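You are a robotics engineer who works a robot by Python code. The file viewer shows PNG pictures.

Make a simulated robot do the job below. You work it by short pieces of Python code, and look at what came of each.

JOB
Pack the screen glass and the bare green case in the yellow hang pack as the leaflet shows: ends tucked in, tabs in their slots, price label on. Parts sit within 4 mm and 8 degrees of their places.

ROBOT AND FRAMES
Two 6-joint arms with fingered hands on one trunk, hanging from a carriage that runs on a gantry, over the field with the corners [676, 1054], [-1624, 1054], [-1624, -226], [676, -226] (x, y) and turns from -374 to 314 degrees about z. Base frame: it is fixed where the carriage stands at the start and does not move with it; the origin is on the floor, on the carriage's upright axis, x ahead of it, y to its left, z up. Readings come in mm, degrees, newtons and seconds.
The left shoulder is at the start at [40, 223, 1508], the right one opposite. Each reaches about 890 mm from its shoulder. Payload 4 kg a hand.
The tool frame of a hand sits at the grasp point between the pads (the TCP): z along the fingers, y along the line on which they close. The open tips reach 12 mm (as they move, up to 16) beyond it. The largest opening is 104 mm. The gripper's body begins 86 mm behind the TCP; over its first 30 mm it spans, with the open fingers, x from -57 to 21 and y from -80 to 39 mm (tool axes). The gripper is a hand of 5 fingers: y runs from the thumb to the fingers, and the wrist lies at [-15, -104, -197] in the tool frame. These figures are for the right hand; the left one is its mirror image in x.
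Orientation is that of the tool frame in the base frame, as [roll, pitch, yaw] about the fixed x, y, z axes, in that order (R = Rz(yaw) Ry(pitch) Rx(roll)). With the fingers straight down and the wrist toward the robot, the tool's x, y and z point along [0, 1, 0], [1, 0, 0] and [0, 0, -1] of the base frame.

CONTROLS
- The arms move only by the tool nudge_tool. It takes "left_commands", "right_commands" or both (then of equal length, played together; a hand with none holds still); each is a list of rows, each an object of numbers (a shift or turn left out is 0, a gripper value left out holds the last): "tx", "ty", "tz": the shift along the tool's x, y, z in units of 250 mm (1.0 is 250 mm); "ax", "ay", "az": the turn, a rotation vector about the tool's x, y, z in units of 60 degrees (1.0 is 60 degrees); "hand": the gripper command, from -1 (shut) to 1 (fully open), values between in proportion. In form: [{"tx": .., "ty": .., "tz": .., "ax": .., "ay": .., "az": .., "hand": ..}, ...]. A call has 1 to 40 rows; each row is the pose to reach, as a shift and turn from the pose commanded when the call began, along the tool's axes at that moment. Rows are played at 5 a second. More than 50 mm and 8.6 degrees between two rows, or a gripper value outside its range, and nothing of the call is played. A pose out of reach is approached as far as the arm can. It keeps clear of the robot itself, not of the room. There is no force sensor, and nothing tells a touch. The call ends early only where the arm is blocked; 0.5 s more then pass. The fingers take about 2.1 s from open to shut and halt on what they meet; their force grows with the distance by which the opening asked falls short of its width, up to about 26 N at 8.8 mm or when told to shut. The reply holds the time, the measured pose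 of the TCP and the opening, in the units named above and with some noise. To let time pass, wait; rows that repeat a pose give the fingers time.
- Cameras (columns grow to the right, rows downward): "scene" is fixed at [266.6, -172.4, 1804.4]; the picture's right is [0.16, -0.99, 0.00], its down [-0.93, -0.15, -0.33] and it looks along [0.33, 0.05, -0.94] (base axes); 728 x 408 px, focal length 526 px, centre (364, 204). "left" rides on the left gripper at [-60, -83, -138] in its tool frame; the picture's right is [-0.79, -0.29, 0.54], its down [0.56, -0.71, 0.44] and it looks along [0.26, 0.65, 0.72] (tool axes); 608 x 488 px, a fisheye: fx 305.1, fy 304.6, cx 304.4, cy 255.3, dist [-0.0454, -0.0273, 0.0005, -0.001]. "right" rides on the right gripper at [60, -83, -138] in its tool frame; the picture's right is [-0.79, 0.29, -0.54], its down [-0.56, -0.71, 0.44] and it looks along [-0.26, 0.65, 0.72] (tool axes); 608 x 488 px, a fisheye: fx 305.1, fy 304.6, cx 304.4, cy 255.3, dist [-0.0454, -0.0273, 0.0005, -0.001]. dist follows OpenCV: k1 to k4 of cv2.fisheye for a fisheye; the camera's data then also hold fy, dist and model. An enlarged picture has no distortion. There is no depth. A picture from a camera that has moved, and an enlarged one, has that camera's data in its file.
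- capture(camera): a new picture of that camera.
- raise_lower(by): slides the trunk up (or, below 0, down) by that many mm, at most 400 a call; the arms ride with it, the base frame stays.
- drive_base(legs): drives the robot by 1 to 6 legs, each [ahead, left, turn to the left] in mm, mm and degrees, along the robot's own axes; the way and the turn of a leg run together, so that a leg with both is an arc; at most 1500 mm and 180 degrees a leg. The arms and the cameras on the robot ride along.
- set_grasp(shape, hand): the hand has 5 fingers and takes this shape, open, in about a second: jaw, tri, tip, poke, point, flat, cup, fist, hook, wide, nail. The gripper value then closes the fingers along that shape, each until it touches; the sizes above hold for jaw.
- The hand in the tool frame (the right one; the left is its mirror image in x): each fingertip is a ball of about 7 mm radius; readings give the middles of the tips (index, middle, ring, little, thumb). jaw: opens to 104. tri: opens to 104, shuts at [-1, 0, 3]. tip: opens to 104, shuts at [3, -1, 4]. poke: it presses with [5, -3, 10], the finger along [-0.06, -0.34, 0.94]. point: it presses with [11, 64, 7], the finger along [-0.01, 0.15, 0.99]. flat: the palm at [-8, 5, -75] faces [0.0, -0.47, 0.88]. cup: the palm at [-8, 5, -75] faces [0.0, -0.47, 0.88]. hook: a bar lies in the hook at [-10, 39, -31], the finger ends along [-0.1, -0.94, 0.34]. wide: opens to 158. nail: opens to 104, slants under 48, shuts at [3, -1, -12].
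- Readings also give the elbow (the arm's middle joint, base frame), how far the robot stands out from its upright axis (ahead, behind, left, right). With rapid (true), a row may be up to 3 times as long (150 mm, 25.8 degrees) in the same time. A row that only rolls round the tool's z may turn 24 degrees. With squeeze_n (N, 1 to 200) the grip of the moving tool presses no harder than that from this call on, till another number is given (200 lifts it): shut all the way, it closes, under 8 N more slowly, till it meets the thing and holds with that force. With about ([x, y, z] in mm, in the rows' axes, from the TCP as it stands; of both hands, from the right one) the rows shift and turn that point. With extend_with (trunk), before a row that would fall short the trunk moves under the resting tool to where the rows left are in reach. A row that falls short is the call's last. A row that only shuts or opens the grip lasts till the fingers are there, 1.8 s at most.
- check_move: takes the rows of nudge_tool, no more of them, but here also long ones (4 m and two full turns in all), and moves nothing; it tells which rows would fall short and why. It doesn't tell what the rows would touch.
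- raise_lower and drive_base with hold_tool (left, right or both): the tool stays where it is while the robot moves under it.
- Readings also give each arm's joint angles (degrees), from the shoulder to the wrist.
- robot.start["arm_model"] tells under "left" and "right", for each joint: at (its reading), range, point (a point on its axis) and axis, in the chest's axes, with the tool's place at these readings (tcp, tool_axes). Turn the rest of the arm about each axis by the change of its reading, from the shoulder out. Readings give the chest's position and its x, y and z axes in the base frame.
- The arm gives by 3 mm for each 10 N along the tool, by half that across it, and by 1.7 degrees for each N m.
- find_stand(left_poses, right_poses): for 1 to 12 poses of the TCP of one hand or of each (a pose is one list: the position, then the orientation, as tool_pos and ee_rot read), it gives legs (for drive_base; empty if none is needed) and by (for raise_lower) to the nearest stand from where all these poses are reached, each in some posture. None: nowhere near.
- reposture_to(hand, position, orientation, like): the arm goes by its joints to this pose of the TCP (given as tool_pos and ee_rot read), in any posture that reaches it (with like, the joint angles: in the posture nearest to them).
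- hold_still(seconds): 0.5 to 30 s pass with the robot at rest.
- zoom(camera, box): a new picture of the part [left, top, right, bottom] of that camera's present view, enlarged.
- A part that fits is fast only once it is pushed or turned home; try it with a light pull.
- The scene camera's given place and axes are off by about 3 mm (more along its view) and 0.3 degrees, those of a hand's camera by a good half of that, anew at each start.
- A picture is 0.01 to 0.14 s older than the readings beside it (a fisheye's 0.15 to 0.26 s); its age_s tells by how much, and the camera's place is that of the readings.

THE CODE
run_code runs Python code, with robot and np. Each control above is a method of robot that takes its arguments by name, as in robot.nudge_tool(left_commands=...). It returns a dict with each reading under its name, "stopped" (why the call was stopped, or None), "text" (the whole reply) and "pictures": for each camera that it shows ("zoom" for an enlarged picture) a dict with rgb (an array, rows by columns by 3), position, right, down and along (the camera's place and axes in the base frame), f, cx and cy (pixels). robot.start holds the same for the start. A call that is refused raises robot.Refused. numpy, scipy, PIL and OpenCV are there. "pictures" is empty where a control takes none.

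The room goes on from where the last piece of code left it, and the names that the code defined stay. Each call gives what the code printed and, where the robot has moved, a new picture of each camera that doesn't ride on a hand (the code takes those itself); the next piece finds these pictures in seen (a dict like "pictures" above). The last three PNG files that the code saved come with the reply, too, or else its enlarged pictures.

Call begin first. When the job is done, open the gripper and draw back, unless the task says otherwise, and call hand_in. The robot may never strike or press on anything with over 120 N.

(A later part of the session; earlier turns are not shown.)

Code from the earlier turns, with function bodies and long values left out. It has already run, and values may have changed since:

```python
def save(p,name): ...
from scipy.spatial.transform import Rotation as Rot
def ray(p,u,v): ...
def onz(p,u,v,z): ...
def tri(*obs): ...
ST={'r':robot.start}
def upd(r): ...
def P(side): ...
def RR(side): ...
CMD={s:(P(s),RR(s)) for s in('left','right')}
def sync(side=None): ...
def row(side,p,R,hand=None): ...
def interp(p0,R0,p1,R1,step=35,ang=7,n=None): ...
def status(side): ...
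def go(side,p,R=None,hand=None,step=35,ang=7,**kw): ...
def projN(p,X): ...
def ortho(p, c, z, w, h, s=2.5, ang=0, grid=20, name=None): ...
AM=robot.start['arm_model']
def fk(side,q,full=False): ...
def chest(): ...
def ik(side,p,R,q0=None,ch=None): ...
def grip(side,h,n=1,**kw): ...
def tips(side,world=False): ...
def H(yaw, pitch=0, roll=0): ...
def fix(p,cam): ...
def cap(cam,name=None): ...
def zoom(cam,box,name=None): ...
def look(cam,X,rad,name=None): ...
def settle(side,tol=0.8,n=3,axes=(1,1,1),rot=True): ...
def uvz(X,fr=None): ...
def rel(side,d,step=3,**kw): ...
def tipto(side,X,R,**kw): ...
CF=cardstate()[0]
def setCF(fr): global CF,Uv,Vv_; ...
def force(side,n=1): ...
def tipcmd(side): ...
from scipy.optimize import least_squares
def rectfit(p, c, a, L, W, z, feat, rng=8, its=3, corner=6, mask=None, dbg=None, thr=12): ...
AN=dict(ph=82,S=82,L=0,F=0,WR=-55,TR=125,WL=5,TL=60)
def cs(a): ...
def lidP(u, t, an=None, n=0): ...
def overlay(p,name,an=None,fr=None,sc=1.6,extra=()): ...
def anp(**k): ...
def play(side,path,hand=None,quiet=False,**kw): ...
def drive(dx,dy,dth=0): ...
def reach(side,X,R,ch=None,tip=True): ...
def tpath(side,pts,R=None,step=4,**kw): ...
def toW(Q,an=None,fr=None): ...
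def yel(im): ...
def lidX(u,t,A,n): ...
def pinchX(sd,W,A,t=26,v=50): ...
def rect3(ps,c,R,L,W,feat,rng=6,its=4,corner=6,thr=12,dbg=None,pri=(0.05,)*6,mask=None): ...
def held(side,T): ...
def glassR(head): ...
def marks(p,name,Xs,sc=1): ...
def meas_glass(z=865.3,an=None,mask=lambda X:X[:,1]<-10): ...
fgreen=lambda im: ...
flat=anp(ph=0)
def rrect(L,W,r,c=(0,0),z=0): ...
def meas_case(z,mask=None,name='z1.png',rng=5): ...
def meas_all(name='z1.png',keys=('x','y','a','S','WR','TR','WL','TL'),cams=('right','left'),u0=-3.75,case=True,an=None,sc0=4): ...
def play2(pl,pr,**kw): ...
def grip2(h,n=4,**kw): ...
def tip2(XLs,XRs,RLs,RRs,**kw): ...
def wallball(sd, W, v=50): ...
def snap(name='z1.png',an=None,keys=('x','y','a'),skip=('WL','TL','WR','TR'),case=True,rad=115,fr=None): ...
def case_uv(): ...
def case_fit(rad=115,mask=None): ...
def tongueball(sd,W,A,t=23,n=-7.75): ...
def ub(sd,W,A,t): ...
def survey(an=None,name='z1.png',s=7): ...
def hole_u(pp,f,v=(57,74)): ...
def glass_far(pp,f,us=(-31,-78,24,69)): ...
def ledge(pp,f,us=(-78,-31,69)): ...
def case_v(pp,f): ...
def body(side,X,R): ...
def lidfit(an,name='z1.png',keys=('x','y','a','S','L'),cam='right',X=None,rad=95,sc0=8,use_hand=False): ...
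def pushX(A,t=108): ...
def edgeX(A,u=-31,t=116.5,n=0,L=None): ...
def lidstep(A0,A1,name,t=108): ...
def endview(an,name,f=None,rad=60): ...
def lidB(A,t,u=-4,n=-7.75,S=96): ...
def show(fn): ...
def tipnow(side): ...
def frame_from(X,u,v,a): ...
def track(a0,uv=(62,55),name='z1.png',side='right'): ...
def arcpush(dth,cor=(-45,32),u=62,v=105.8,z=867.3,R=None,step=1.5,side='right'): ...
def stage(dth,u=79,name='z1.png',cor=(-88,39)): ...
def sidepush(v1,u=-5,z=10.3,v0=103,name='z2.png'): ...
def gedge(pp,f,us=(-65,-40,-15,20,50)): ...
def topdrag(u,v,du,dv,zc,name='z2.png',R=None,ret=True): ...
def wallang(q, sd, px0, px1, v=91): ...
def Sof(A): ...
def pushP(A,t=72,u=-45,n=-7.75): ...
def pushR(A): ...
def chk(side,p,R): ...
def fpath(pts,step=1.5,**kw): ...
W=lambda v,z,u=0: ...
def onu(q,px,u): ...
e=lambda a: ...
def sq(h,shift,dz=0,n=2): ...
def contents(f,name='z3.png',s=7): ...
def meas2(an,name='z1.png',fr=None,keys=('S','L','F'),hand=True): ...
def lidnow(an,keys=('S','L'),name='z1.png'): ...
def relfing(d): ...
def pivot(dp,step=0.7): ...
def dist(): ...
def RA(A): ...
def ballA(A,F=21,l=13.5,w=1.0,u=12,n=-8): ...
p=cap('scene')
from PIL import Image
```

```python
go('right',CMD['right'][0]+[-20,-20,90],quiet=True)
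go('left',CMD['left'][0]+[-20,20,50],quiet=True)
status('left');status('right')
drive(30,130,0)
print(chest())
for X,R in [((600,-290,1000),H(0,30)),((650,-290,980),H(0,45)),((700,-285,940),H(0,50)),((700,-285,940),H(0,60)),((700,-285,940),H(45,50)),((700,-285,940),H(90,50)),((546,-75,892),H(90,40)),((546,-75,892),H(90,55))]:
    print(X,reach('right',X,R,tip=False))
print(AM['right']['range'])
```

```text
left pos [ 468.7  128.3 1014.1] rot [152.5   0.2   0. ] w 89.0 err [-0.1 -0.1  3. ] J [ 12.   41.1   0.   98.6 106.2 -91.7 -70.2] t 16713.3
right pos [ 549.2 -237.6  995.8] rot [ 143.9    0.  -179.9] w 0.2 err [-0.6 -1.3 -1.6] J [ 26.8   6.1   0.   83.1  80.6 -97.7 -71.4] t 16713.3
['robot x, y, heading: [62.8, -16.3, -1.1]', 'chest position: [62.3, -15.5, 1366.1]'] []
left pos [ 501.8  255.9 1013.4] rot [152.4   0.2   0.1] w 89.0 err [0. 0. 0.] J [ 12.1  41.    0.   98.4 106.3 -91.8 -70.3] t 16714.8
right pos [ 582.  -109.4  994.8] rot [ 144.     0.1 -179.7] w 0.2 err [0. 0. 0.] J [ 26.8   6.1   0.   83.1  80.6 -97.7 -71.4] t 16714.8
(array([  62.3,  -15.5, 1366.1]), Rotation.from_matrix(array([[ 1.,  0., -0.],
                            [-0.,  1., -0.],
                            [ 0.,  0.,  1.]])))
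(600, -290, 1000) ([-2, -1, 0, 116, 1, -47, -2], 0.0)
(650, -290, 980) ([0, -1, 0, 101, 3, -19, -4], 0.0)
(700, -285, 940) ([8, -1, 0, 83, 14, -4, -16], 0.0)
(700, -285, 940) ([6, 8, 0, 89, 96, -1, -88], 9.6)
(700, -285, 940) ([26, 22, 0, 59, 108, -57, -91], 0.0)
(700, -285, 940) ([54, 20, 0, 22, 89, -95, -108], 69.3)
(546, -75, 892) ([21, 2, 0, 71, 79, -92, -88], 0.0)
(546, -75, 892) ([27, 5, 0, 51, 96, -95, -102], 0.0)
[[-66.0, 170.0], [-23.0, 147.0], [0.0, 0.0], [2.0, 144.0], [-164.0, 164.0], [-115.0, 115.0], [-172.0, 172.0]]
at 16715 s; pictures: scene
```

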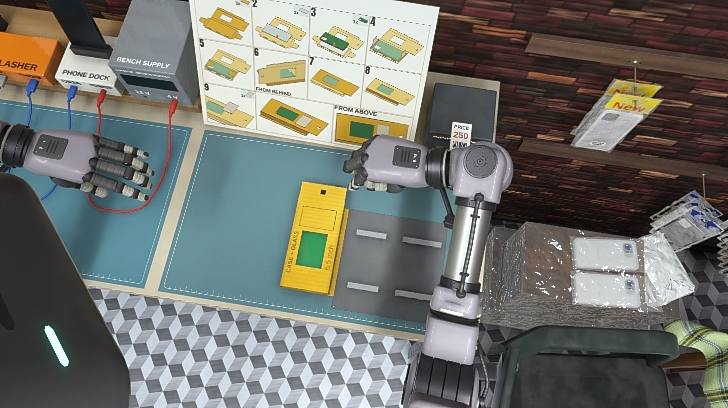

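```python
p0,R0=CMD['right']
path=interp(p0,R0,(610,-290,1010),H(0,25),30,7)
q=None
for pp,Rq in path:
    q,e_=ik('right',pp,Rq,q0=q); print(q.round(0),round(e_,1))
```

```text
[ 23.   8.   0.  89.  80. -92. -67.] 0.0
[ 20.  10.   0.  94.  78. -86. -62.] 0.0
[ 16.  12.   0.  99.  76. -81. -58.] 0.0
[ 13.  13.   0. 103.  72. -75. -52.] 0.0
[ 10.  13.   0. 107.  67. -70. -47.] 0.0
[  8.  13.   0. 110.  61. -66. -41.] 0.0
[  6.  12.   0. 113.  54. -63. -35.] 0.0
[  4.  11.   0. 115.  46. -61. -29.] 0.0
[  3.   9.   0. 117.  37. -59. -24.] 0.0
[  3.   7.   0. 117.  28. -58. -18.] 0.0
[  2.   4.   0. 117.  19. -58. -13.] 0.0
[  3.   1.   0. 117.  10. -57.  -7.] 0.0
[  3.  -1.   0. 115.   1. -57.  -2.] 0.0
at 16715 s; pictures: none, as the robot has not moved
```

```python
play('right',path)
upd(robot.hold_still(seconds=0.5))
A1=cap('right','a1.png')
S1=zoom('scene',[430,100,500,170],'s1.png')
```

```text
right pos [ 610.5 -291.8 1010.4] rot [154.9  -0.3  89.9] w 0.2 err [ 0.5 -1.8  0.4] J [  3.4  -0.3   0.  115.7   1.2 -57.1  -1.2] t 16718.4
at 16719 s; pictures: scene, a1.png, s1.png
```

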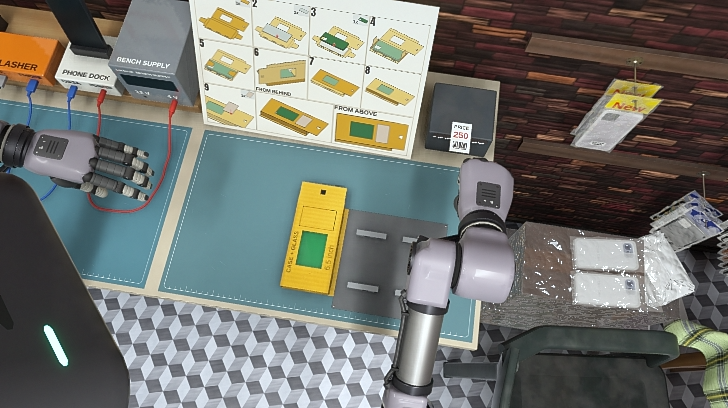

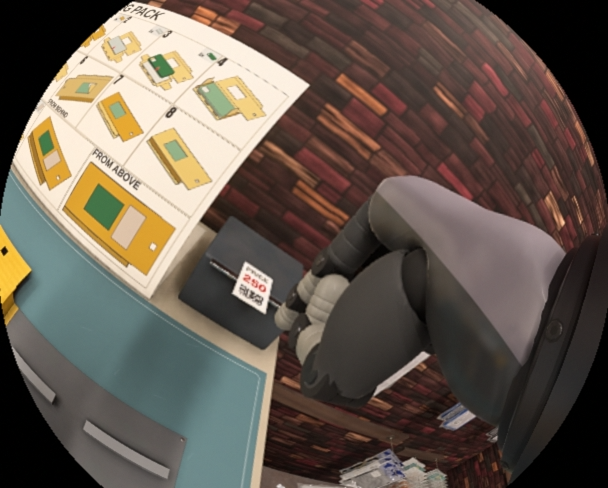

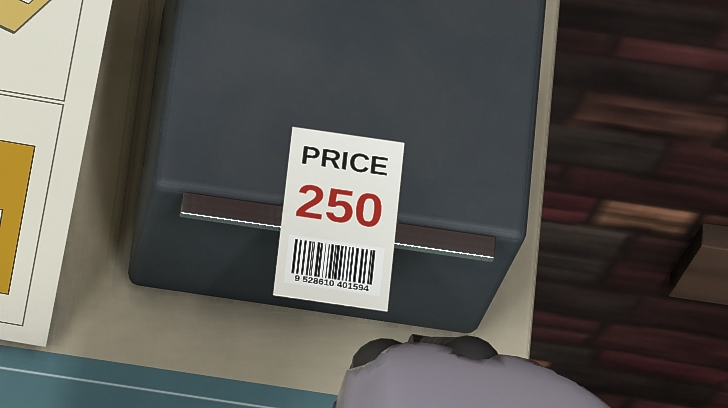

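```python
A2=zoom('right',[195,235,315,335],'a2.png')
print(A2['rgb'].shape)
go('right',(615,-300,935),H(0,30))
upd(robot.hold_still(seconds=0.5))
A3=cap('right','a3.png')
```

```text
(608, 608, 3)
right pos [ 616.  -302.   932.9] rot [150.1  -0.1  90.1] w 0.2 err [ 1.  -2.  -2.1] J [ -1.5   1.6   0.  103.4   3.  -35.   -1.5] t 16720.1
at 16721 s; pictures: scene, a2.png, a3.png
```

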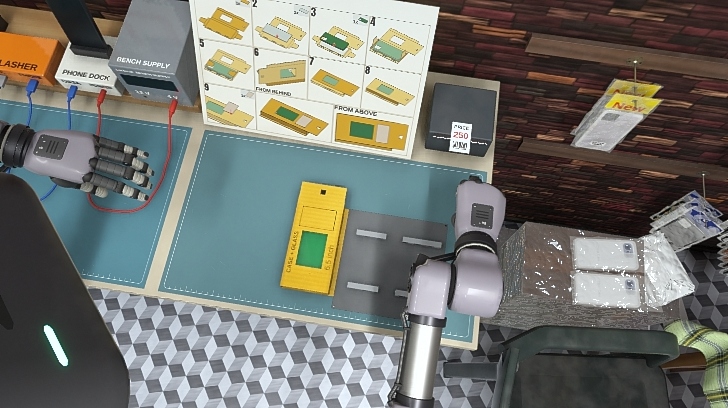

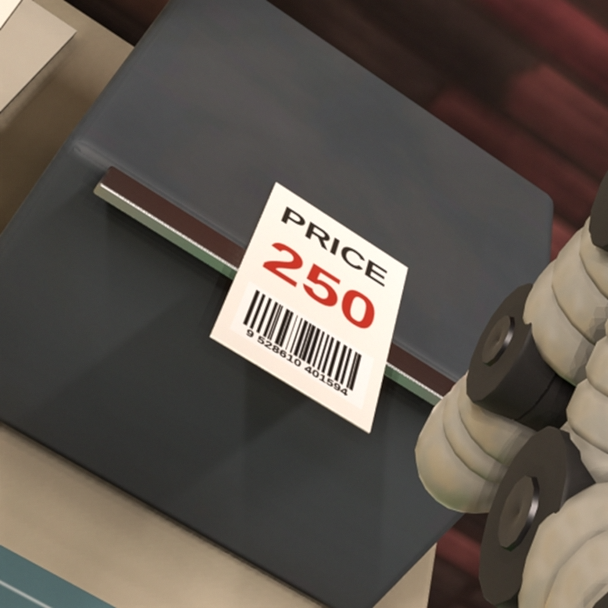

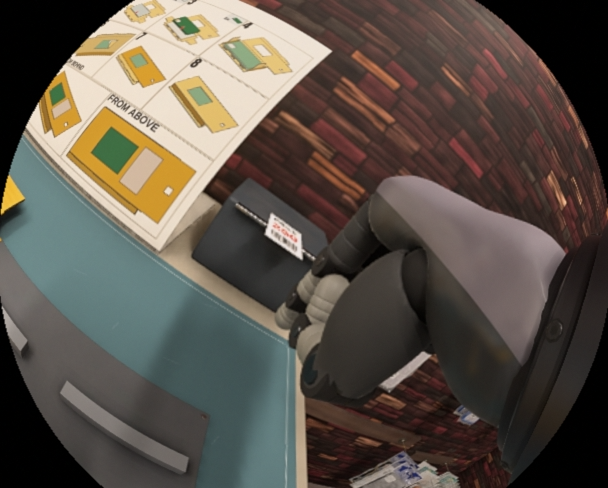

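```python
A4=zoom('right',[235,190,325,280],'a4.png')
cs=[(292,127),(405,142),(388,311),(273,295)]
ca=[(276,182),(408,267),(370,432),(210,336)]
LC=[]
for a,b in zip(cs,ca):
    X,res=tri((S1,*a),(A2,*b)); LC.append(X); print(X.round(1),res)
LC=np.array(LC)
print('lip',tri((S1,180,213),(A2,99,183)),tri((S1,183,192),(A2,110,167)))
print([np.linalg.norm(LC[i]-LC[(i+1)%4]).round(1) for i in range(4)])
```

```text
[ 754.8 -267.   937.1] [0.3, 0.3]
[ 755.5 -302.8  936.9] [0.1, 0.1]
[ 695.7 -303.   937.2] [0.0, 0.0]
[ 695.2 -267.2  937.2] [0.2, 0.2]
lip (array([ 719.2, -235.5,  936.2]), [0.4, 0.4]) (array([ 727.1, -235.6,  935.5]), [0.4, 0.4])
[np.float64(35.9), np.float64(59.9), np.float64(35.8), np.float64(59.6)]
at 16721 s; pictures: a4.png
```

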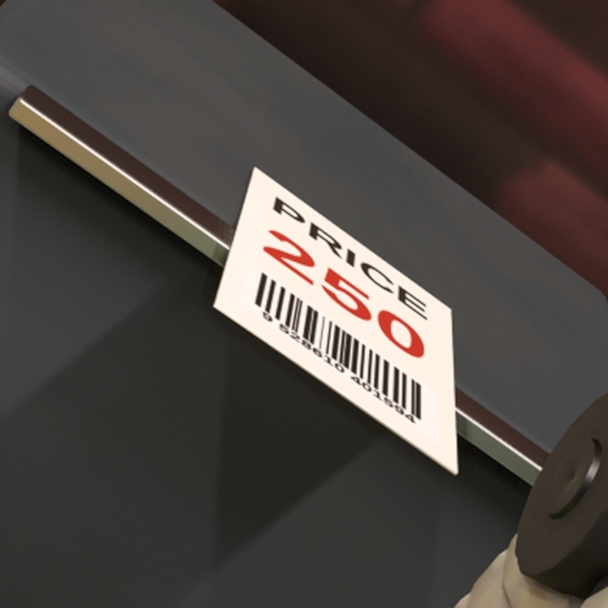

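```python
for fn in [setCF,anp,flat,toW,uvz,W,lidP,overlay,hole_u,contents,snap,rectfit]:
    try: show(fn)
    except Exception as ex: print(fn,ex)
print(CF,AN)
Ls=zoom('scene',[275,175,355,245],'ls.png')
ortho(Ls,(546,-48),878.4,110,90,s=8,grid=10,name='lo.png');
```

```text
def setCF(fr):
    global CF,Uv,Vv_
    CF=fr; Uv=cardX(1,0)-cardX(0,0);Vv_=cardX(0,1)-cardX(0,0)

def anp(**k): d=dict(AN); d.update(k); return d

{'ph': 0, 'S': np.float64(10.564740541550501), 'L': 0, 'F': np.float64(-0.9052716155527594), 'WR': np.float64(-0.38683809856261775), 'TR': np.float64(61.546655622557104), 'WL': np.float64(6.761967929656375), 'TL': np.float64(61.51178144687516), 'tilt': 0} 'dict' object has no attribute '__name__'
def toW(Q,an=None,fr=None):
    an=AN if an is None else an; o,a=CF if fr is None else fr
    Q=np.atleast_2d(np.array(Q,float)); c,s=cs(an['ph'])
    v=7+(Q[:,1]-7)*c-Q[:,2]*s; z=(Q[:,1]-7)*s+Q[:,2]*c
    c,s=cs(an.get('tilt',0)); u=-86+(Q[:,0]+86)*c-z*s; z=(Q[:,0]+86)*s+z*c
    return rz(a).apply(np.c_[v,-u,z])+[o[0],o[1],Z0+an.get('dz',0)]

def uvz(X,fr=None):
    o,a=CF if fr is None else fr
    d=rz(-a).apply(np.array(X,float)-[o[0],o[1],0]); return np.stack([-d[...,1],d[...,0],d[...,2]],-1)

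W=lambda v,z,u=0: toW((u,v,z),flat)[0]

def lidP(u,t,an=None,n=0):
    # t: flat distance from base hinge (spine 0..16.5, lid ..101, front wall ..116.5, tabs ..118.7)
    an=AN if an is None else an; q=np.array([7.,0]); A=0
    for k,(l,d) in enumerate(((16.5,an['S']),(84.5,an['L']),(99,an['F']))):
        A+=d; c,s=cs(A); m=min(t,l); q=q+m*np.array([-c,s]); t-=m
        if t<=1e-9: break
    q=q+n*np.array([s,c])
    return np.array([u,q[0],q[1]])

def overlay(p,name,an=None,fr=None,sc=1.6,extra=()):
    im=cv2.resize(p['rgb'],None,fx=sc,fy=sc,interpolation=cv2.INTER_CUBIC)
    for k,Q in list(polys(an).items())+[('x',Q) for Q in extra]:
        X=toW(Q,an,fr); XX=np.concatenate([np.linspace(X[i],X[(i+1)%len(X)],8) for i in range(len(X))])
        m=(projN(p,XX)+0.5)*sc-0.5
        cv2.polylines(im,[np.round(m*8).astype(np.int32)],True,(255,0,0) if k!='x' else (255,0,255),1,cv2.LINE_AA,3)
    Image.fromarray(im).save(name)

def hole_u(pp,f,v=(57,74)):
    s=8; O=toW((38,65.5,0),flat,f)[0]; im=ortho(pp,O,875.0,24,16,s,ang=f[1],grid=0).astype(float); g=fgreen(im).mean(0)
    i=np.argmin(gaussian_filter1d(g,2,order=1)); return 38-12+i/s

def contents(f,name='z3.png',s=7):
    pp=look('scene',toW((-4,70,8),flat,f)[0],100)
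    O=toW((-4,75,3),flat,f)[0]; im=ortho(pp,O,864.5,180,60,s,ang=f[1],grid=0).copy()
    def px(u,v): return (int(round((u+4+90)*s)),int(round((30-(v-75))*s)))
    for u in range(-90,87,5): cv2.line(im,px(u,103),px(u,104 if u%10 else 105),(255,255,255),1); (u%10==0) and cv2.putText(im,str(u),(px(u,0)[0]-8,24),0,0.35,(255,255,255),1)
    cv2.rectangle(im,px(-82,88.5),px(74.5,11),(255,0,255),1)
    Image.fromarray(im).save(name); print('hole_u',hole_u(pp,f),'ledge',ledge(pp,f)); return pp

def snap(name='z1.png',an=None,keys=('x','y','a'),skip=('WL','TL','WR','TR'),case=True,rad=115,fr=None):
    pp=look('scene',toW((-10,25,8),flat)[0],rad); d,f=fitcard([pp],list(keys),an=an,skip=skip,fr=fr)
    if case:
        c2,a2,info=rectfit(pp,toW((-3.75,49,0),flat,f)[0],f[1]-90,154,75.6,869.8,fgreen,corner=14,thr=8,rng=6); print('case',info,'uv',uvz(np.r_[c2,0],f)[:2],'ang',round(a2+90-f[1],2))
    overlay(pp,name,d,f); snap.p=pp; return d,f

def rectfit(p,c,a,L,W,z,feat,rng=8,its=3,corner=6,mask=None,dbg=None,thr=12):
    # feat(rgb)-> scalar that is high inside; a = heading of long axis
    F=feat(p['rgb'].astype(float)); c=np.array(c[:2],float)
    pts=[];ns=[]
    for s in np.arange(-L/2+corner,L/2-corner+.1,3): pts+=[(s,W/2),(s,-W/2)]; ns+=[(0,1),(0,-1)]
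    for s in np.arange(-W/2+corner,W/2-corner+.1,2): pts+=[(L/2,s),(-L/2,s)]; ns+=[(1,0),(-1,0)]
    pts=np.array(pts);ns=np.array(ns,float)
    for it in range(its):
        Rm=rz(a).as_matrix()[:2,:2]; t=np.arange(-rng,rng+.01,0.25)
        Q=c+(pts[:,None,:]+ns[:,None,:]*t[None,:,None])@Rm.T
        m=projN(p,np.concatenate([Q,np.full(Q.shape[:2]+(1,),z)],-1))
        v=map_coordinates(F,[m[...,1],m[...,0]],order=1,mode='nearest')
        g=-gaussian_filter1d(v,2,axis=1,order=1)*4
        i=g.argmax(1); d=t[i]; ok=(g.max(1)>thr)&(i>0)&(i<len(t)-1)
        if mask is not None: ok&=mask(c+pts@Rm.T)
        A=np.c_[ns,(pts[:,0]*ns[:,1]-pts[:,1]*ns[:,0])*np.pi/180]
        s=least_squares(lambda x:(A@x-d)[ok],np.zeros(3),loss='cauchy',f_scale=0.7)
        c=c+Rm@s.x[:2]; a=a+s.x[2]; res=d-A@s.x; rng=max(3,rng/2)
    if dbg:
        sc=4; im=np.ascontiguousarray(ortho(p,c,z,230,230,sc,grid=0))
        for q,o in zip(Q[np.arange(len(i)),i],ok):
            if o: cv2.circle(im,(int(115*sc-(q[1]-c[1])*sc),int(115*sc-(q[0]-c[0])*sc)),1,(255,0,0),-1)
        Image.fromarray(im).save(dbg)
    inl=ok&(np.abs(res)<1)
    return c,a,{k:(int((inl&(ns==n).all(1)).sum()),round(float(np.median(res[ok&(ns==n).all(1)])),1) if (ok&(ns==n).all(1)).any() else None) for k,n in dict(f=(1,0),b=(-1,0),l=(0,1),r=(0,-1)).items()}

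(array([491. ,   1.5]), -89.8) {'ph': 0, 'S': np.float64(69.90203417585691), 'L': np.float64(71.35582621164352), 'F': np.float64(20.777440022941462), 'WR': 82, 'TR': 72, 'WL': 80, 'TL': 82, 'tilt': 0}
at 16721 s; pictures: ls.png, lo.png
```

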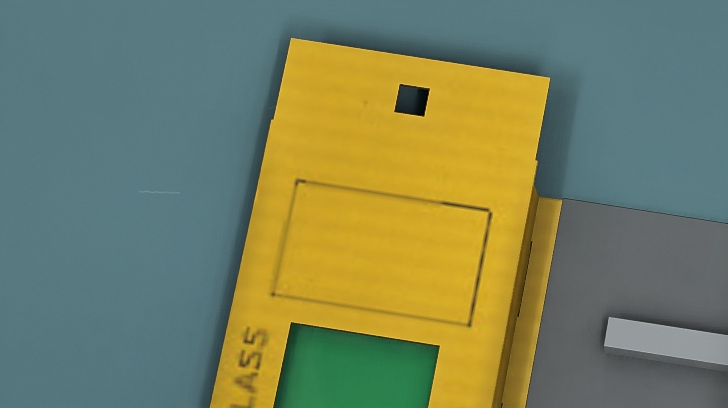

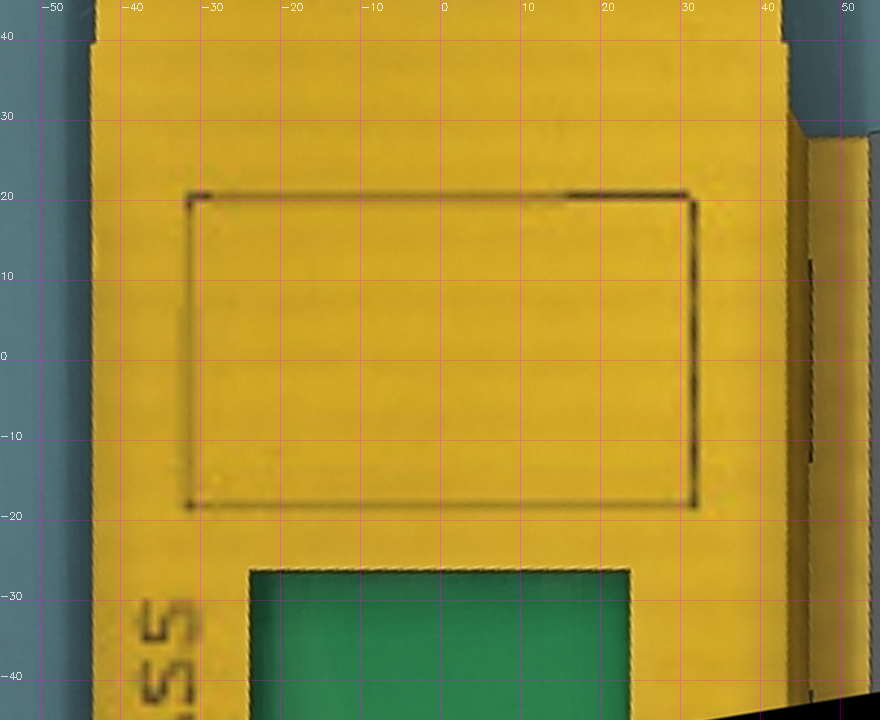

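```python
FRM=np.array([547.2,-48.1,878.4]); LAB0=np.array([725.3,-285,937.1])
go('right',(590,-295,975),H(0,35),quiet=True)
grip('right',1,3,squeeze_n=200)
upd(robot.set_grasp(shape='tri',hand='right'))
for h in (-0.4,-0.6,-0.8,-1):
    grip('right',h,3); print(h,ST['r']['right_grip_width'],tips('right').round(1).tolist())
upd(robot.hold_still(seconds=0.5))
B1=cap('right','b1.png')
c,Rc=chest()
for dy in (0,60,100,140):
  for dz in (0,60):
    print(dy,dz,[reach('right',(708,-285,937),H(0,pt),ch=(c+[0,dy,dz],Rc),tip=False) for pt in (50,58,65)])
```

```text
-0.4 32.0 [[6.9, 22.3, 2.6], [-10.3, 22.1, 3.7], [-26.4, -6.6, -54.9], [-41.4, -10.4, -61.7], [0.3, -23.5, 3.1]]
-0.6 20.3 [[7.0, 16.9, 4.3], [-10.3, 16.2, 3.7], [-26.0, -8.2, -56.1], [-41.4, -10.4, -61.7], [-0.1, -17.9, 3.4]]
-0.8 10.6 [[6.2, 11.2, 3.8], [-10.4, 12.1, 4.7], [-26.2, -7.2, -56.2], [-41.4, -10.4, -61.7], [0.7, -13.1, 2.9]]
-1 0.0 [[6.1, 4.5, 3.6], [-9.6, -0.3, 1.8], [-25.8, -7.1, -61.4], [-42.3, -9.8, -65.5], [-0.2, -1.7, 1.4]]
0 0 [([9, -1, 0, 81, 17, -4, -18], 0.0), ([10, -1, 0, 70, -4, 15, 3], 0.0), ([11, -1, 0, 63, -3, 27, 1], 0.0)]
0 60 [([10, 8, 0, 76, 109, -3, -101], 0.7), ([14, -1, 0, 52, -2, 28, 1], 0.0), ([18, -1, 0, 41, -2, 43, 0], 0.0)]
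60 0 [([9, 8, 0, 82, 35, -5, -27], 0.0), ([11, 6, 0, 66, -6, 18, 12], 0.0), ([13, 6, 0, 60, -3, 30, 8], 0.0)]
60 60 [([13, 18, 0, 66, 147, -11, -130], 0.0), ([16, 5, 0, 47, -4, 31, 9], 0.0), ([21, 5, 0, 34, -3, 47, 7], 0.0)]
100 0 [([10, 14, 0, 81, 50, -6, -37], 0.0), ([12, 10, 0, 63, -7, 21, 17], 0.0), ([14, 10, 0, 55, -3, 32, 12], 0.0)]
100 60 [([14, 22, 0, 62, 149, -15, -129], 0.0), ([19, 9, 0, 42, -6, 35, 13], 0.0), ([26, 8, 0, 25, -4, 52, 11], 0.0)]
140 0 [([11, 21, 0, 79, 72, -6, -52], 0.0), ([14, 15, 0, 57, -8, 24, 22], 0.0), ([17, 14, 0, 49, -4, 36, 17], 0.0)]
140 60 [([18, 13, 0, 45, -14, 25, 25], 0.0), ([23, 12, 0, 33, -8, 40, 18], 0.0), ([33, 11, 0, 10, -6, 59, 14], 4.2)]
at 16735 s; pictures: scene, b1.png
```

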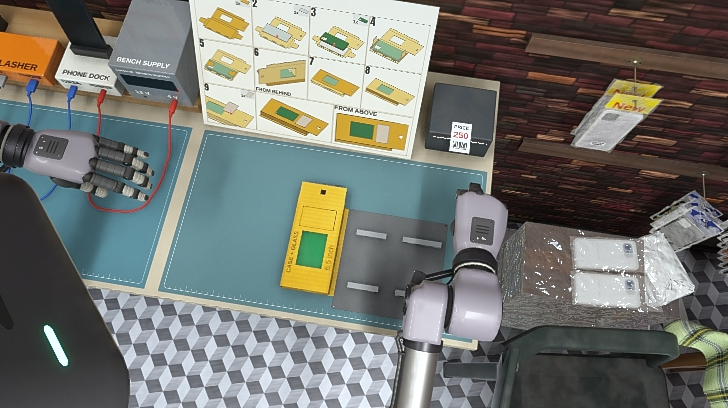

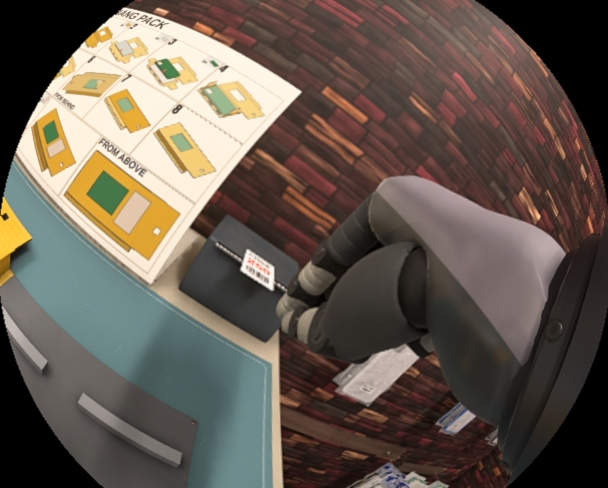

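```python
grip('right',-0.45,3)
p0,R0=CMD['right']
path=interp(p0,R0,(625,-285,950),H(0,60),15,3)
q=None
for pp,Rq in path:
    q,e_=ik('right',pp,Rq,q0=q); print(q.round(0),round(e_,1))
play('right',path)
upd(robot.hold_still(seconds=0.5))
print(tips('right',True).round(1))
B2=cap('right','b2.png')
```

```text
[ -7.   0.   0. 111.   2. -29.  -2.] 0.0
[ -8.  -0.   0. 109.   3. -24.  -3.] 0.0
[ -8.  -0.   0. 107.   4. -19.  -4.] 0.0
[ -8.  -0.   0. 105.   5. -14.  -5.] 0.0
[ -8.  -1.   0. 103.   7. -10.  -8.] 0.0
[ -7.  -1.   0. 101.  13.  -6. -13.] 0.0
[ -7.   0.   0. 101.  25.  -3. -25.] 0.0
[ -7.   2.   0. 102.  49.  -1. -47.] 0.0
[ -7.   8.   0. 103.  87.   1. -79.] 4.2
right pos [ 622.9 -287.9  951.7] rot [121.8  -0.1  89.6] w 27.5 err [0. 0. 0.] J [ -7.    3.6   0.  102.2  58.    0.  -54.3] t 16740.8
Traceback (most recent call last):
  File "code375", line 8, in <module>
    play('right',path)
    ~~~~^^^^^^^^^^^^^^
  File "code204", line 10, in play
    sync(side); status(side); raise Stop(str(why(r)))
                              ^^^^^^^^^^^^^^^^^^^^^^^
Stop: ["right hand out of reach, approached as far as the arm can: row 9 (row 9: the arm can't take that pose from this posture; short by 4.0 mm and 2.0 degrees)"]
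at 16741 s; pictures: scene
```

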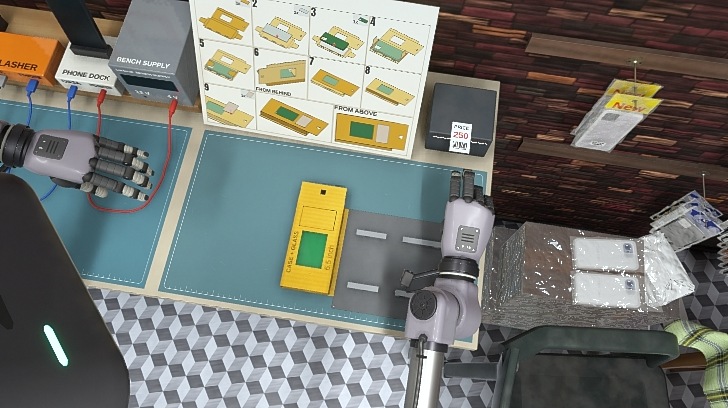

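```python
upd(robot.raise_lower(by=50)); sync(); status('right')
Xt=np.array([640,-285,990.]); Rt=H(0,66)
q,e_=ik('right',Xt,Rt,q0=[0,0,0,90,0,20,0]); print(q.round(1),e_)
q0=np.array(ST['r']['right_joint angles']); c,Rc=chest()
for s in np.linspace(0,1,6):
    a,b=fk('right',q0+(q-q0)*s); print((c+Rc.apply(a)).round(0),(Rc*b).as_euler('xyz',degrees=True).round(0))
for X,pt in (((640,-285,940),60),((708,-285,937),60),((680,-285,975),60)):
    print(ik('right',X,H(0,pt),q0=q))
```

```text
right pos [ 621.9 -287.9 1001.2] rot [121.9  -0.2  89.9] w 27.5 err [0. 0. 0.] J [ -7.1   3.9   0.  102.3  59.4  -0.2 -55.3] t 16742.0
[-0.9 -1.2  0.  78.1 -3.4 25.8  2.1] 7.799792035395439e-13
[ 623. -288. 1001.] [122.  -0.  90.]
[ 626. -310.  990.] [122.  -0.  86.]
[ 629. -322.  985.] [120.  -0.  83.]
[ 632. -322.  986.] [118.  -0.  83.]
[ 636. -310.  989.] [116.  -0.  85.]
[ 640. -285.  990.] [114.   0.  90.]
(array([ 0.8, -1.1,  0. , 71. , -3.1, 25.2,  1.8]), 7.060912650422163e-13)
(array([13.9, -1.1,  0. , 54.1, -2.2, 29.1,  0.9]), 5.512331890652457e-13)
(array([ 5.6, -1.2,  0. , 72.2, -3.7, 19.2,  2.4]), 6.097797656637687e-13)
at 16742 s; pictures: scene
```

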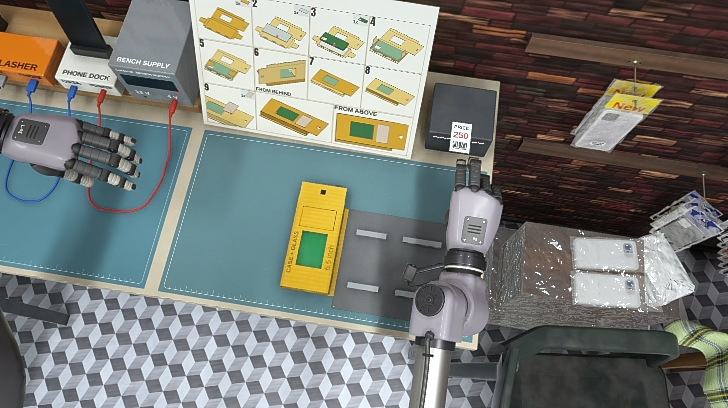

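```python
r=upd(robot.reposture_to(hand='right',position=Xt.tolist(),orientation=Rt.as_euler('xyz',degrees=True).tolist(),like=q.tolist())); sync(); status('right')
go('right',(660,-285,940),H(0,60),step=12,ang=3)
settle('right')
upd(robot.hold_still(seconds=0.5)); status('right')
print(tips('right',True).round(1))
B2=cap('right','b2.png')
B3=look('right',(695,-285,937),55,'b3.png')
```

```text
right pos [ 641.6 -285.2  989.7] rot [113.9  -0.2  89.9] w 27.5 err [0. 0. 0.] J [-0.7 -1.2  0.  77.8 -3.  25.9  2. ] t 16744.0
right pos [ 658.9 -285.7  940.6] rot [119.9   0.2  89.9] w 27.5 err [-1.1 -0.7  0.6] J [ 4.2 -1.1  0.  67.1 -2.9 25.7  1.5] t 16745.4
right pos [ 660.  -285.6  941. ] rot [120.    0.2  90.1] w 27.5 err [ 0.  -0.6  1. ] J [ 4.3 -1.1  0.  67.  -2.9 25.6  1.5] t 16746.2
[[ 674.1 -278.9  957. ]
 [ 673.3 -294.9  956.8]
 [ 609.  -311.4  962.8]
 [ 602.  -327.3  963.8]
 [ 650.5 -285.4  919.9]]
at 16746 s; pictures: scene, b2.png, b3.png
```

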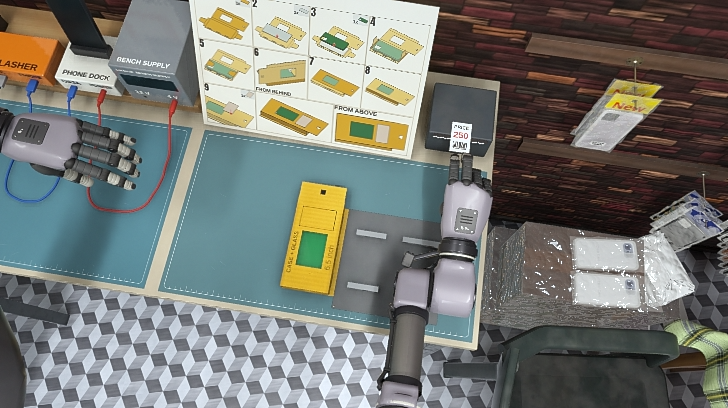

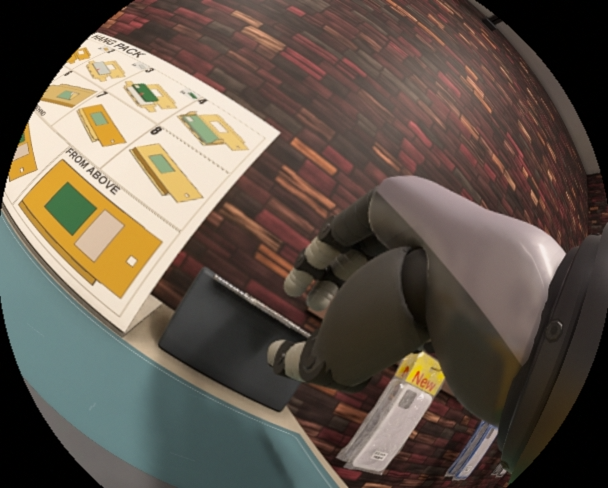

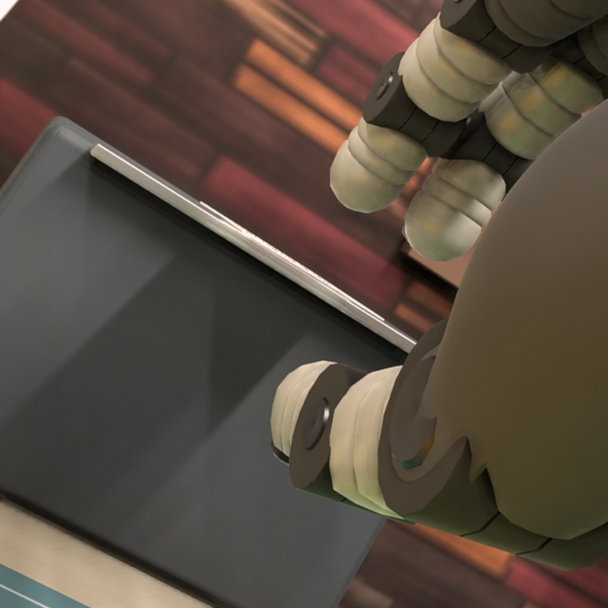

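```python
go('right',(707.5,-284.5,939),H(0,60),step=4,quiet=True)
settle('right',tol=0.6)
grip('right',-0.72,3)
upd(robot.hold_still(seconds=0.5)); status('right')
print(tips('right',True).round(1))
B3=look('right',(712,-285,937),40,'b3.png')
S2=zoom('scene',[430,100,500,170],'s1.png')
```

```text
right pos [ 708.2 -284.1  938.7] rot [120.1   0.2  89.9] w 14.5 err [ 0.7  0.4 -0.3] J [13.5 -1.2  0.  55.1 -2.3 28.4  0.8] t 16752.3
[[ 718.6 -277.3  950.1]
 [ 719.4 -293.8  949.3]
 [ 656.4 -310.6  960.6]
 [ 650.1 -326.   962.1]
 [ 703.1 -284.7  924.1]]
at 16752 s; pictures: scene, b3.png, s1.png
```

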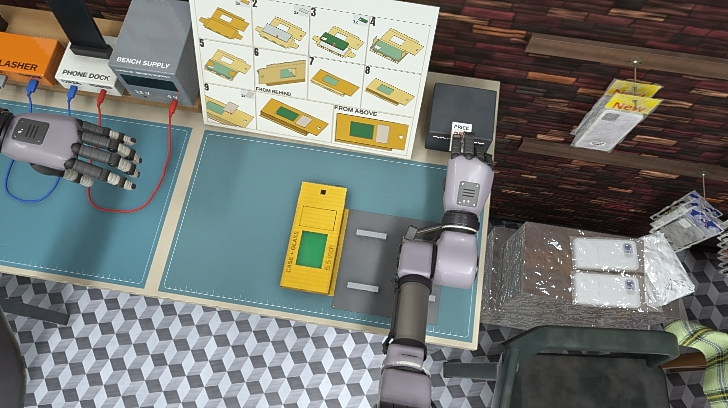

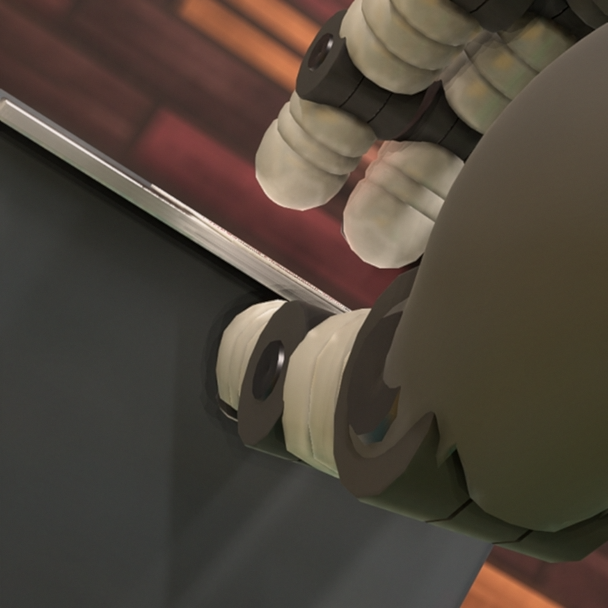

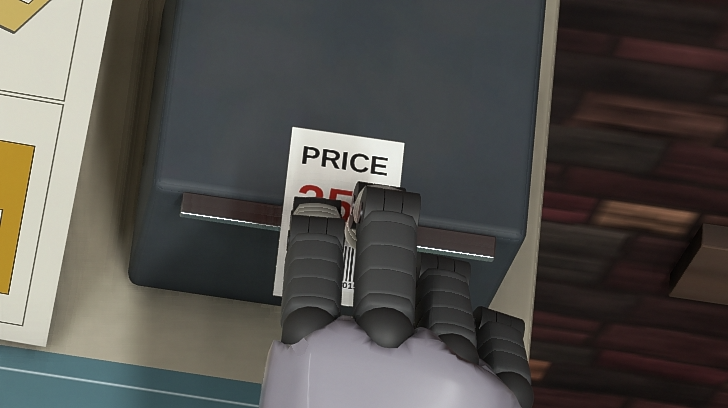

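```python
grip('right',-1,4,squeeze_n=5)
upd(robot.hold_still(seconds=0.7)); status('right')
print(tips('right',True).round(1)); print(tips('right').round(1))
B3=look('right',(712,-285,937),40,'b3.png')
S2=zoom('scene',[430,100,500,170],'s1.png')
```

```text
right pos [ 707.3 -285.   939.2] rot [119.9   0.2  90. ] w 0.1 err [-0.2 -0.5  0.2] J [13.5 -1.2  0.  55.  -2.2 28.6  0.7] t 16754.6
[[ 713.  -278.9  942.3]
 [ 712.9 -295.   942.5]
 [ 649.3 -311.3  966.3]
 [ 642.8 -328.1  967.4]
 [ 705.5 -283.9  931.1]]
[[  6.1   5.5   3.4]
 [-10.    5.6   3.2]
 [-26.4  -5.5 -63.7]
 [-43.2  -7.8 -69.9]
 [  1.1  -7.9   2.5]]
at 16755 s; pictures: scene, b3.png, s1.png
```

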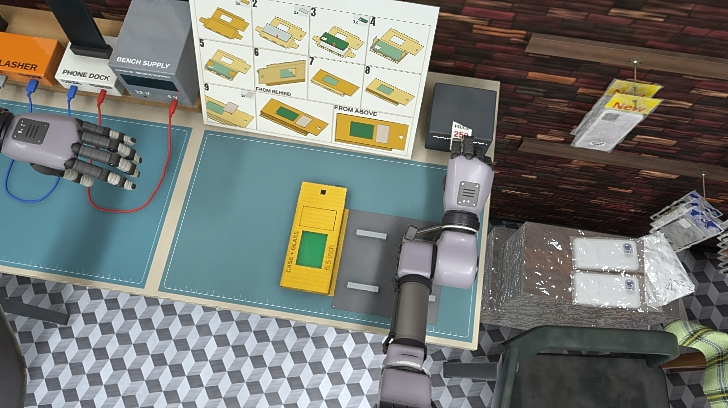

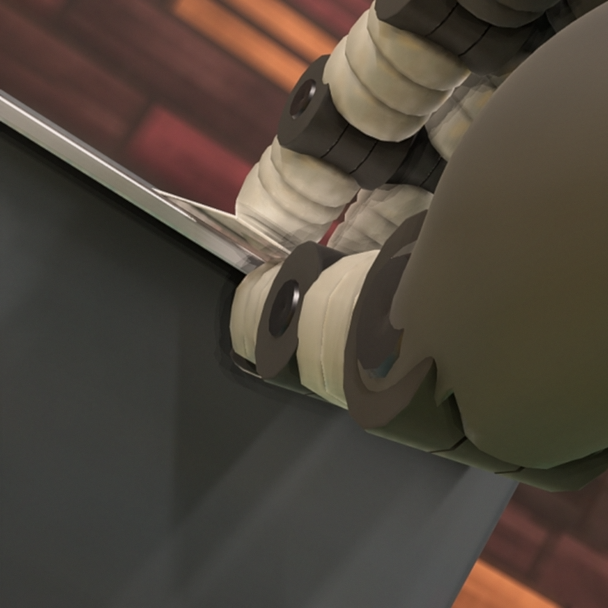

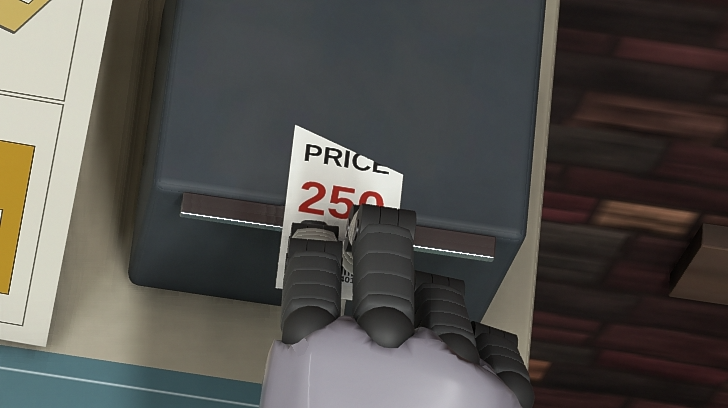

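```python
rel('right',(-1,0,8),step=1.5)
upd(robot.hold_still(seconds=0.5)); status('right')
print(tips('right').round(1))
B3=look('right',(720,-285,942),45,'b3.png')
S2=zoom('scene',[430,100,500,170],'s1.png')
```

```text
right pos [ 704.5 -284.4  947.7] rot [120.    0.3  90. ] w 0.1 err [-2.   0.1  0.7] J [12.4 -1.1  0.  58.  -2.5 26.5  1.1] t 16756.6
[[  6.1   5.5   3.4]
 [ -9.4   5.3   3.6]
 [-26.4  -5.5 -63.7]
 [-43.2  -7.8 -69.9]
 [  1.1  -7.9   2.5]]
at 16757 s; pictures: scene, b3.png, s1.png
```

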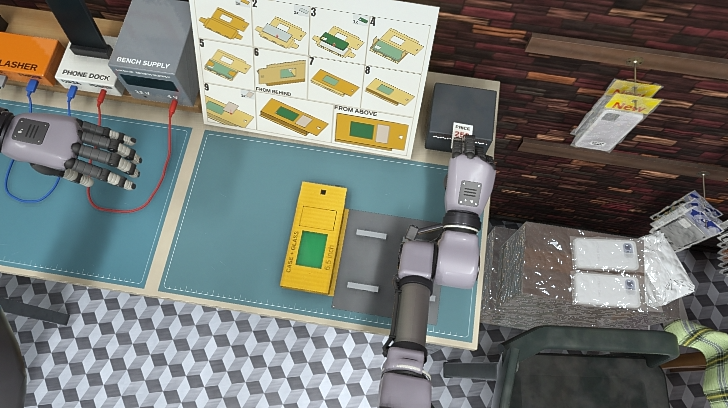

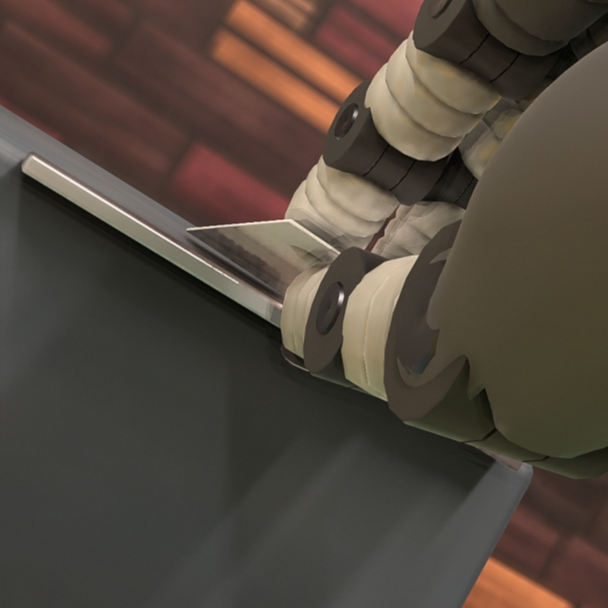

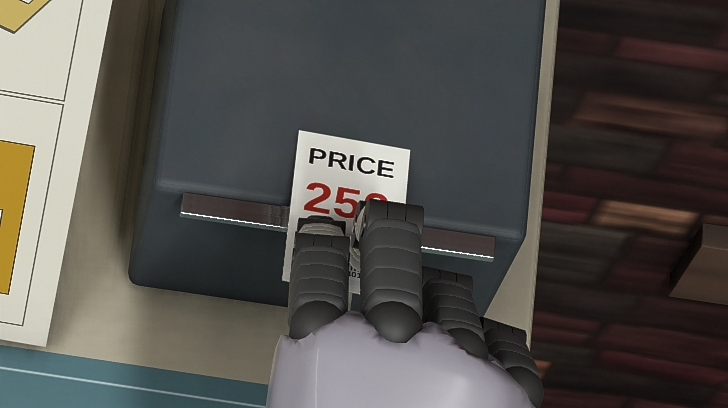

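```python
rel('right',(-4,0,32),step=2.5)
upd(robot.hold_still(seconds=0.7)); status('right')
print(tips('right').round(1))
C1=look('right',P('right')+[15,0,-8],45,'b3.png')
C2=look('scene',P('right')+[20,0,-8],45,'s1.png')
```

```text
right pos [ 701.6 -284.9  977.2] rot [120.2   0.2  90.1] w 0.1 err [-0.9 -0.4 -1.8] J [ 9.4 -1.2  0.  68.1 -3.5 19.4  2. ] t 16760.2
[[  6.2   4.2   3.6]
 [ -9.4   5.3   3.6]
 [-26.4  -5.5 -63.7]
 [-43.2  -7.8 -69.9]
 [ -0.2  -7.5   2.9]]
at 16760 s; pictures: scene, b3.png, s1.png
```

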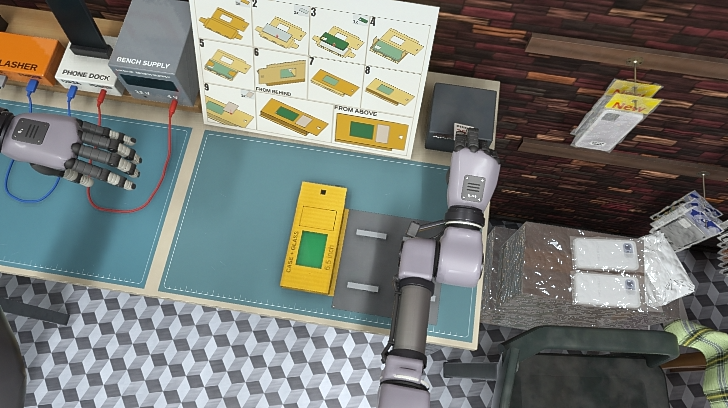

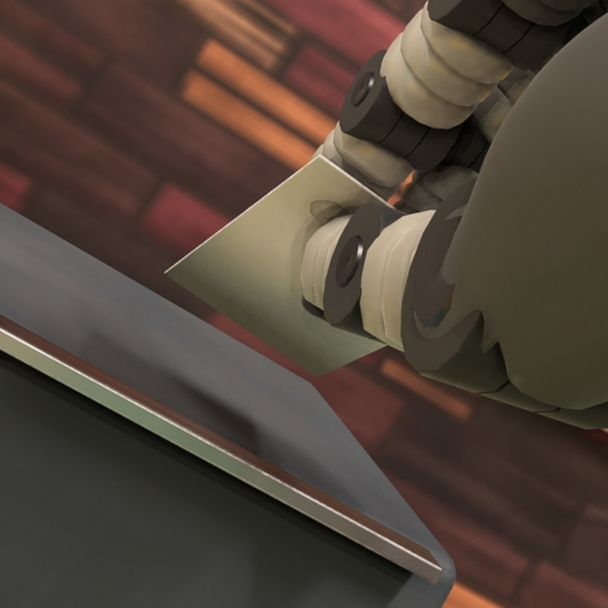

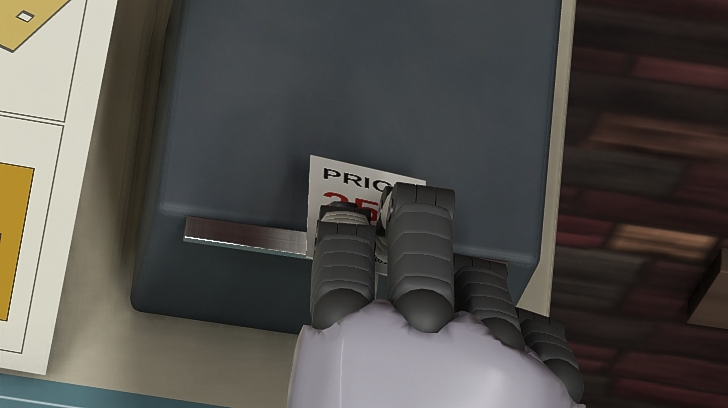

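```python
LQ=np.array([[30,18,0],[30,-18,0],[-30,-18,0],[-30,18,0.]])  # far-left, far-right, near-right, near-left
def fitlab(obs,c0,R0):
    def f(x):
        X=(Rot.from_rotvec(x[3:])*R0).apply(LQ)+c0+x[:3]; out=[]
        for p,i,u,v in obs:
            o,d=ray(p,u,v); w=X[i]-o; out+=list(w-d*(w@d))
        return np.array(out)
    s=least_squares(f,np.zeros(6)); c=c0+s.x[:3]; R=Rot.from_rotvec(s.x[3:])*R0
    print('label c',c.round(1),'rpy',R.as_euler('xyz',degrees=True).round(1),'res',np.abs(s.fun).max().round(2))
    return c,R
lc,lR=fitlab([(C1,0,164,272),(C1,3,321,155),(C1,1,317,377),(C2,0,310,155),(C2,1,426,180),(C2,3,306,258)],np.array([720,-285,968.]),Rot.from_euler('y',30,degrees=True))
LT=(RR('right').inv().apply(lc-P('right')),RR('right').inv()*lR)
print('corners in tool',(LT[1].apply(LQ)+LT[0]).round(1))
print((lR.apply(LQ)+lc).round(1))
q=np.array(ST['r']['right_joint angles'])
wp=[((690,-285,1000),H(0,62)),((640,-270,985),H(0,64)),((600,-200,970),H(40,58)),((547,-100,940),H(90,55)),((547,-65,905),H(90,55))]
p0,R0=CMD['right']
for X,R in wp:
    for pp,Rq in interp(p0,R0,X,R,30,7):
        q,e_=ik('right',pp,Rq,q0=q); print(pp.round(0),q.round(0),round(e_,1))
    p0,R0=np.array(X,float),R
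```

```text
label c [ 718.  -286.2  967.5] rpy [ 3.4 31.3 -1.3] res 0.49
corners in tool [[ 16.1   0.6  49.4]
 [-19.8  -2.1  48.7]
 [-18.7  -1.  -11.3]
 [ 17.2   1.7 -10.6]]
[[ 744.6 -268.8  952.8]
 [ 742.7 -304.7  951. ]
 [ 691.4 -303.6  982.1]
 [ 693.3 -267.7  984. ]]
[ 690. -285. 1000.] [ 6. -1.  0. 74. -4. 18.  3.] 0.0
[ 665. -278.  992.] [ 3. -2.  0. 77. -4. 20.  2.] 0.0
[ 640. -270.  985.] [-1. -3.  0. 79. -5. 23.  1.] 0.0
[ 633. -258.  982.] [ -2.  -1.   0.  77. -18.  26.  17.] 0.0
[ 627. -247.  980.] [ -2.   2.   0.  74. -29.  30.  29.] 0.0
[ 620. -235.  978.] [ -1.   4.   0.  72. -38.  35.  39.] 0.0
[ 613. -223.  975.] [ -0.   6.   0.  70. -44.  40.  46.] 0.0
[ 607. -212.  972.] [  1.   8.   0.  67. -50.  46.  52.] 0.0
[ 600. -200.  970.] [  3.   9.   0.  64. -55.  52.  57.] 0.0
[ 593. -188.  966.] [  6.   9.   0.  61. -58.  58.  59.] 0.0
[ 587. -175.  962.] [  8.  10.   0.  57. -61.  65.  60.] 0.0
[ 580. -162.  959.] [ 11.  10.   0.  52. -65.  71.  60.] 0.0
[ 574. -150.  955.] [ 14.   9.   0.  47. -69.  77.  60.] 0.0
[ 567. -138.  951.] [ 18.   9.   0.  41. -73.  83.  59.] 0.0
[ 560. -125.  948.] [ 22.   8.   0.  35. -77.  89.  57.] 0.0
[ 554. -112.  944.] [ 27.   7.   0.  27. -82.  94.  54.] 0.0
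[ 547. -100.  940.] [ 33.   6.   0.  15. -88.  98.  49.] 0.0
[547. -82. 922.] [ 39.   5.   0.   2. -89.  96.  41.] 2.6
[547. -65. 905.] [ 38.   3.   0.   2. -89.  93.  39.] 9.9
at 16760 s; pictures: none, as the robot has not moved
```

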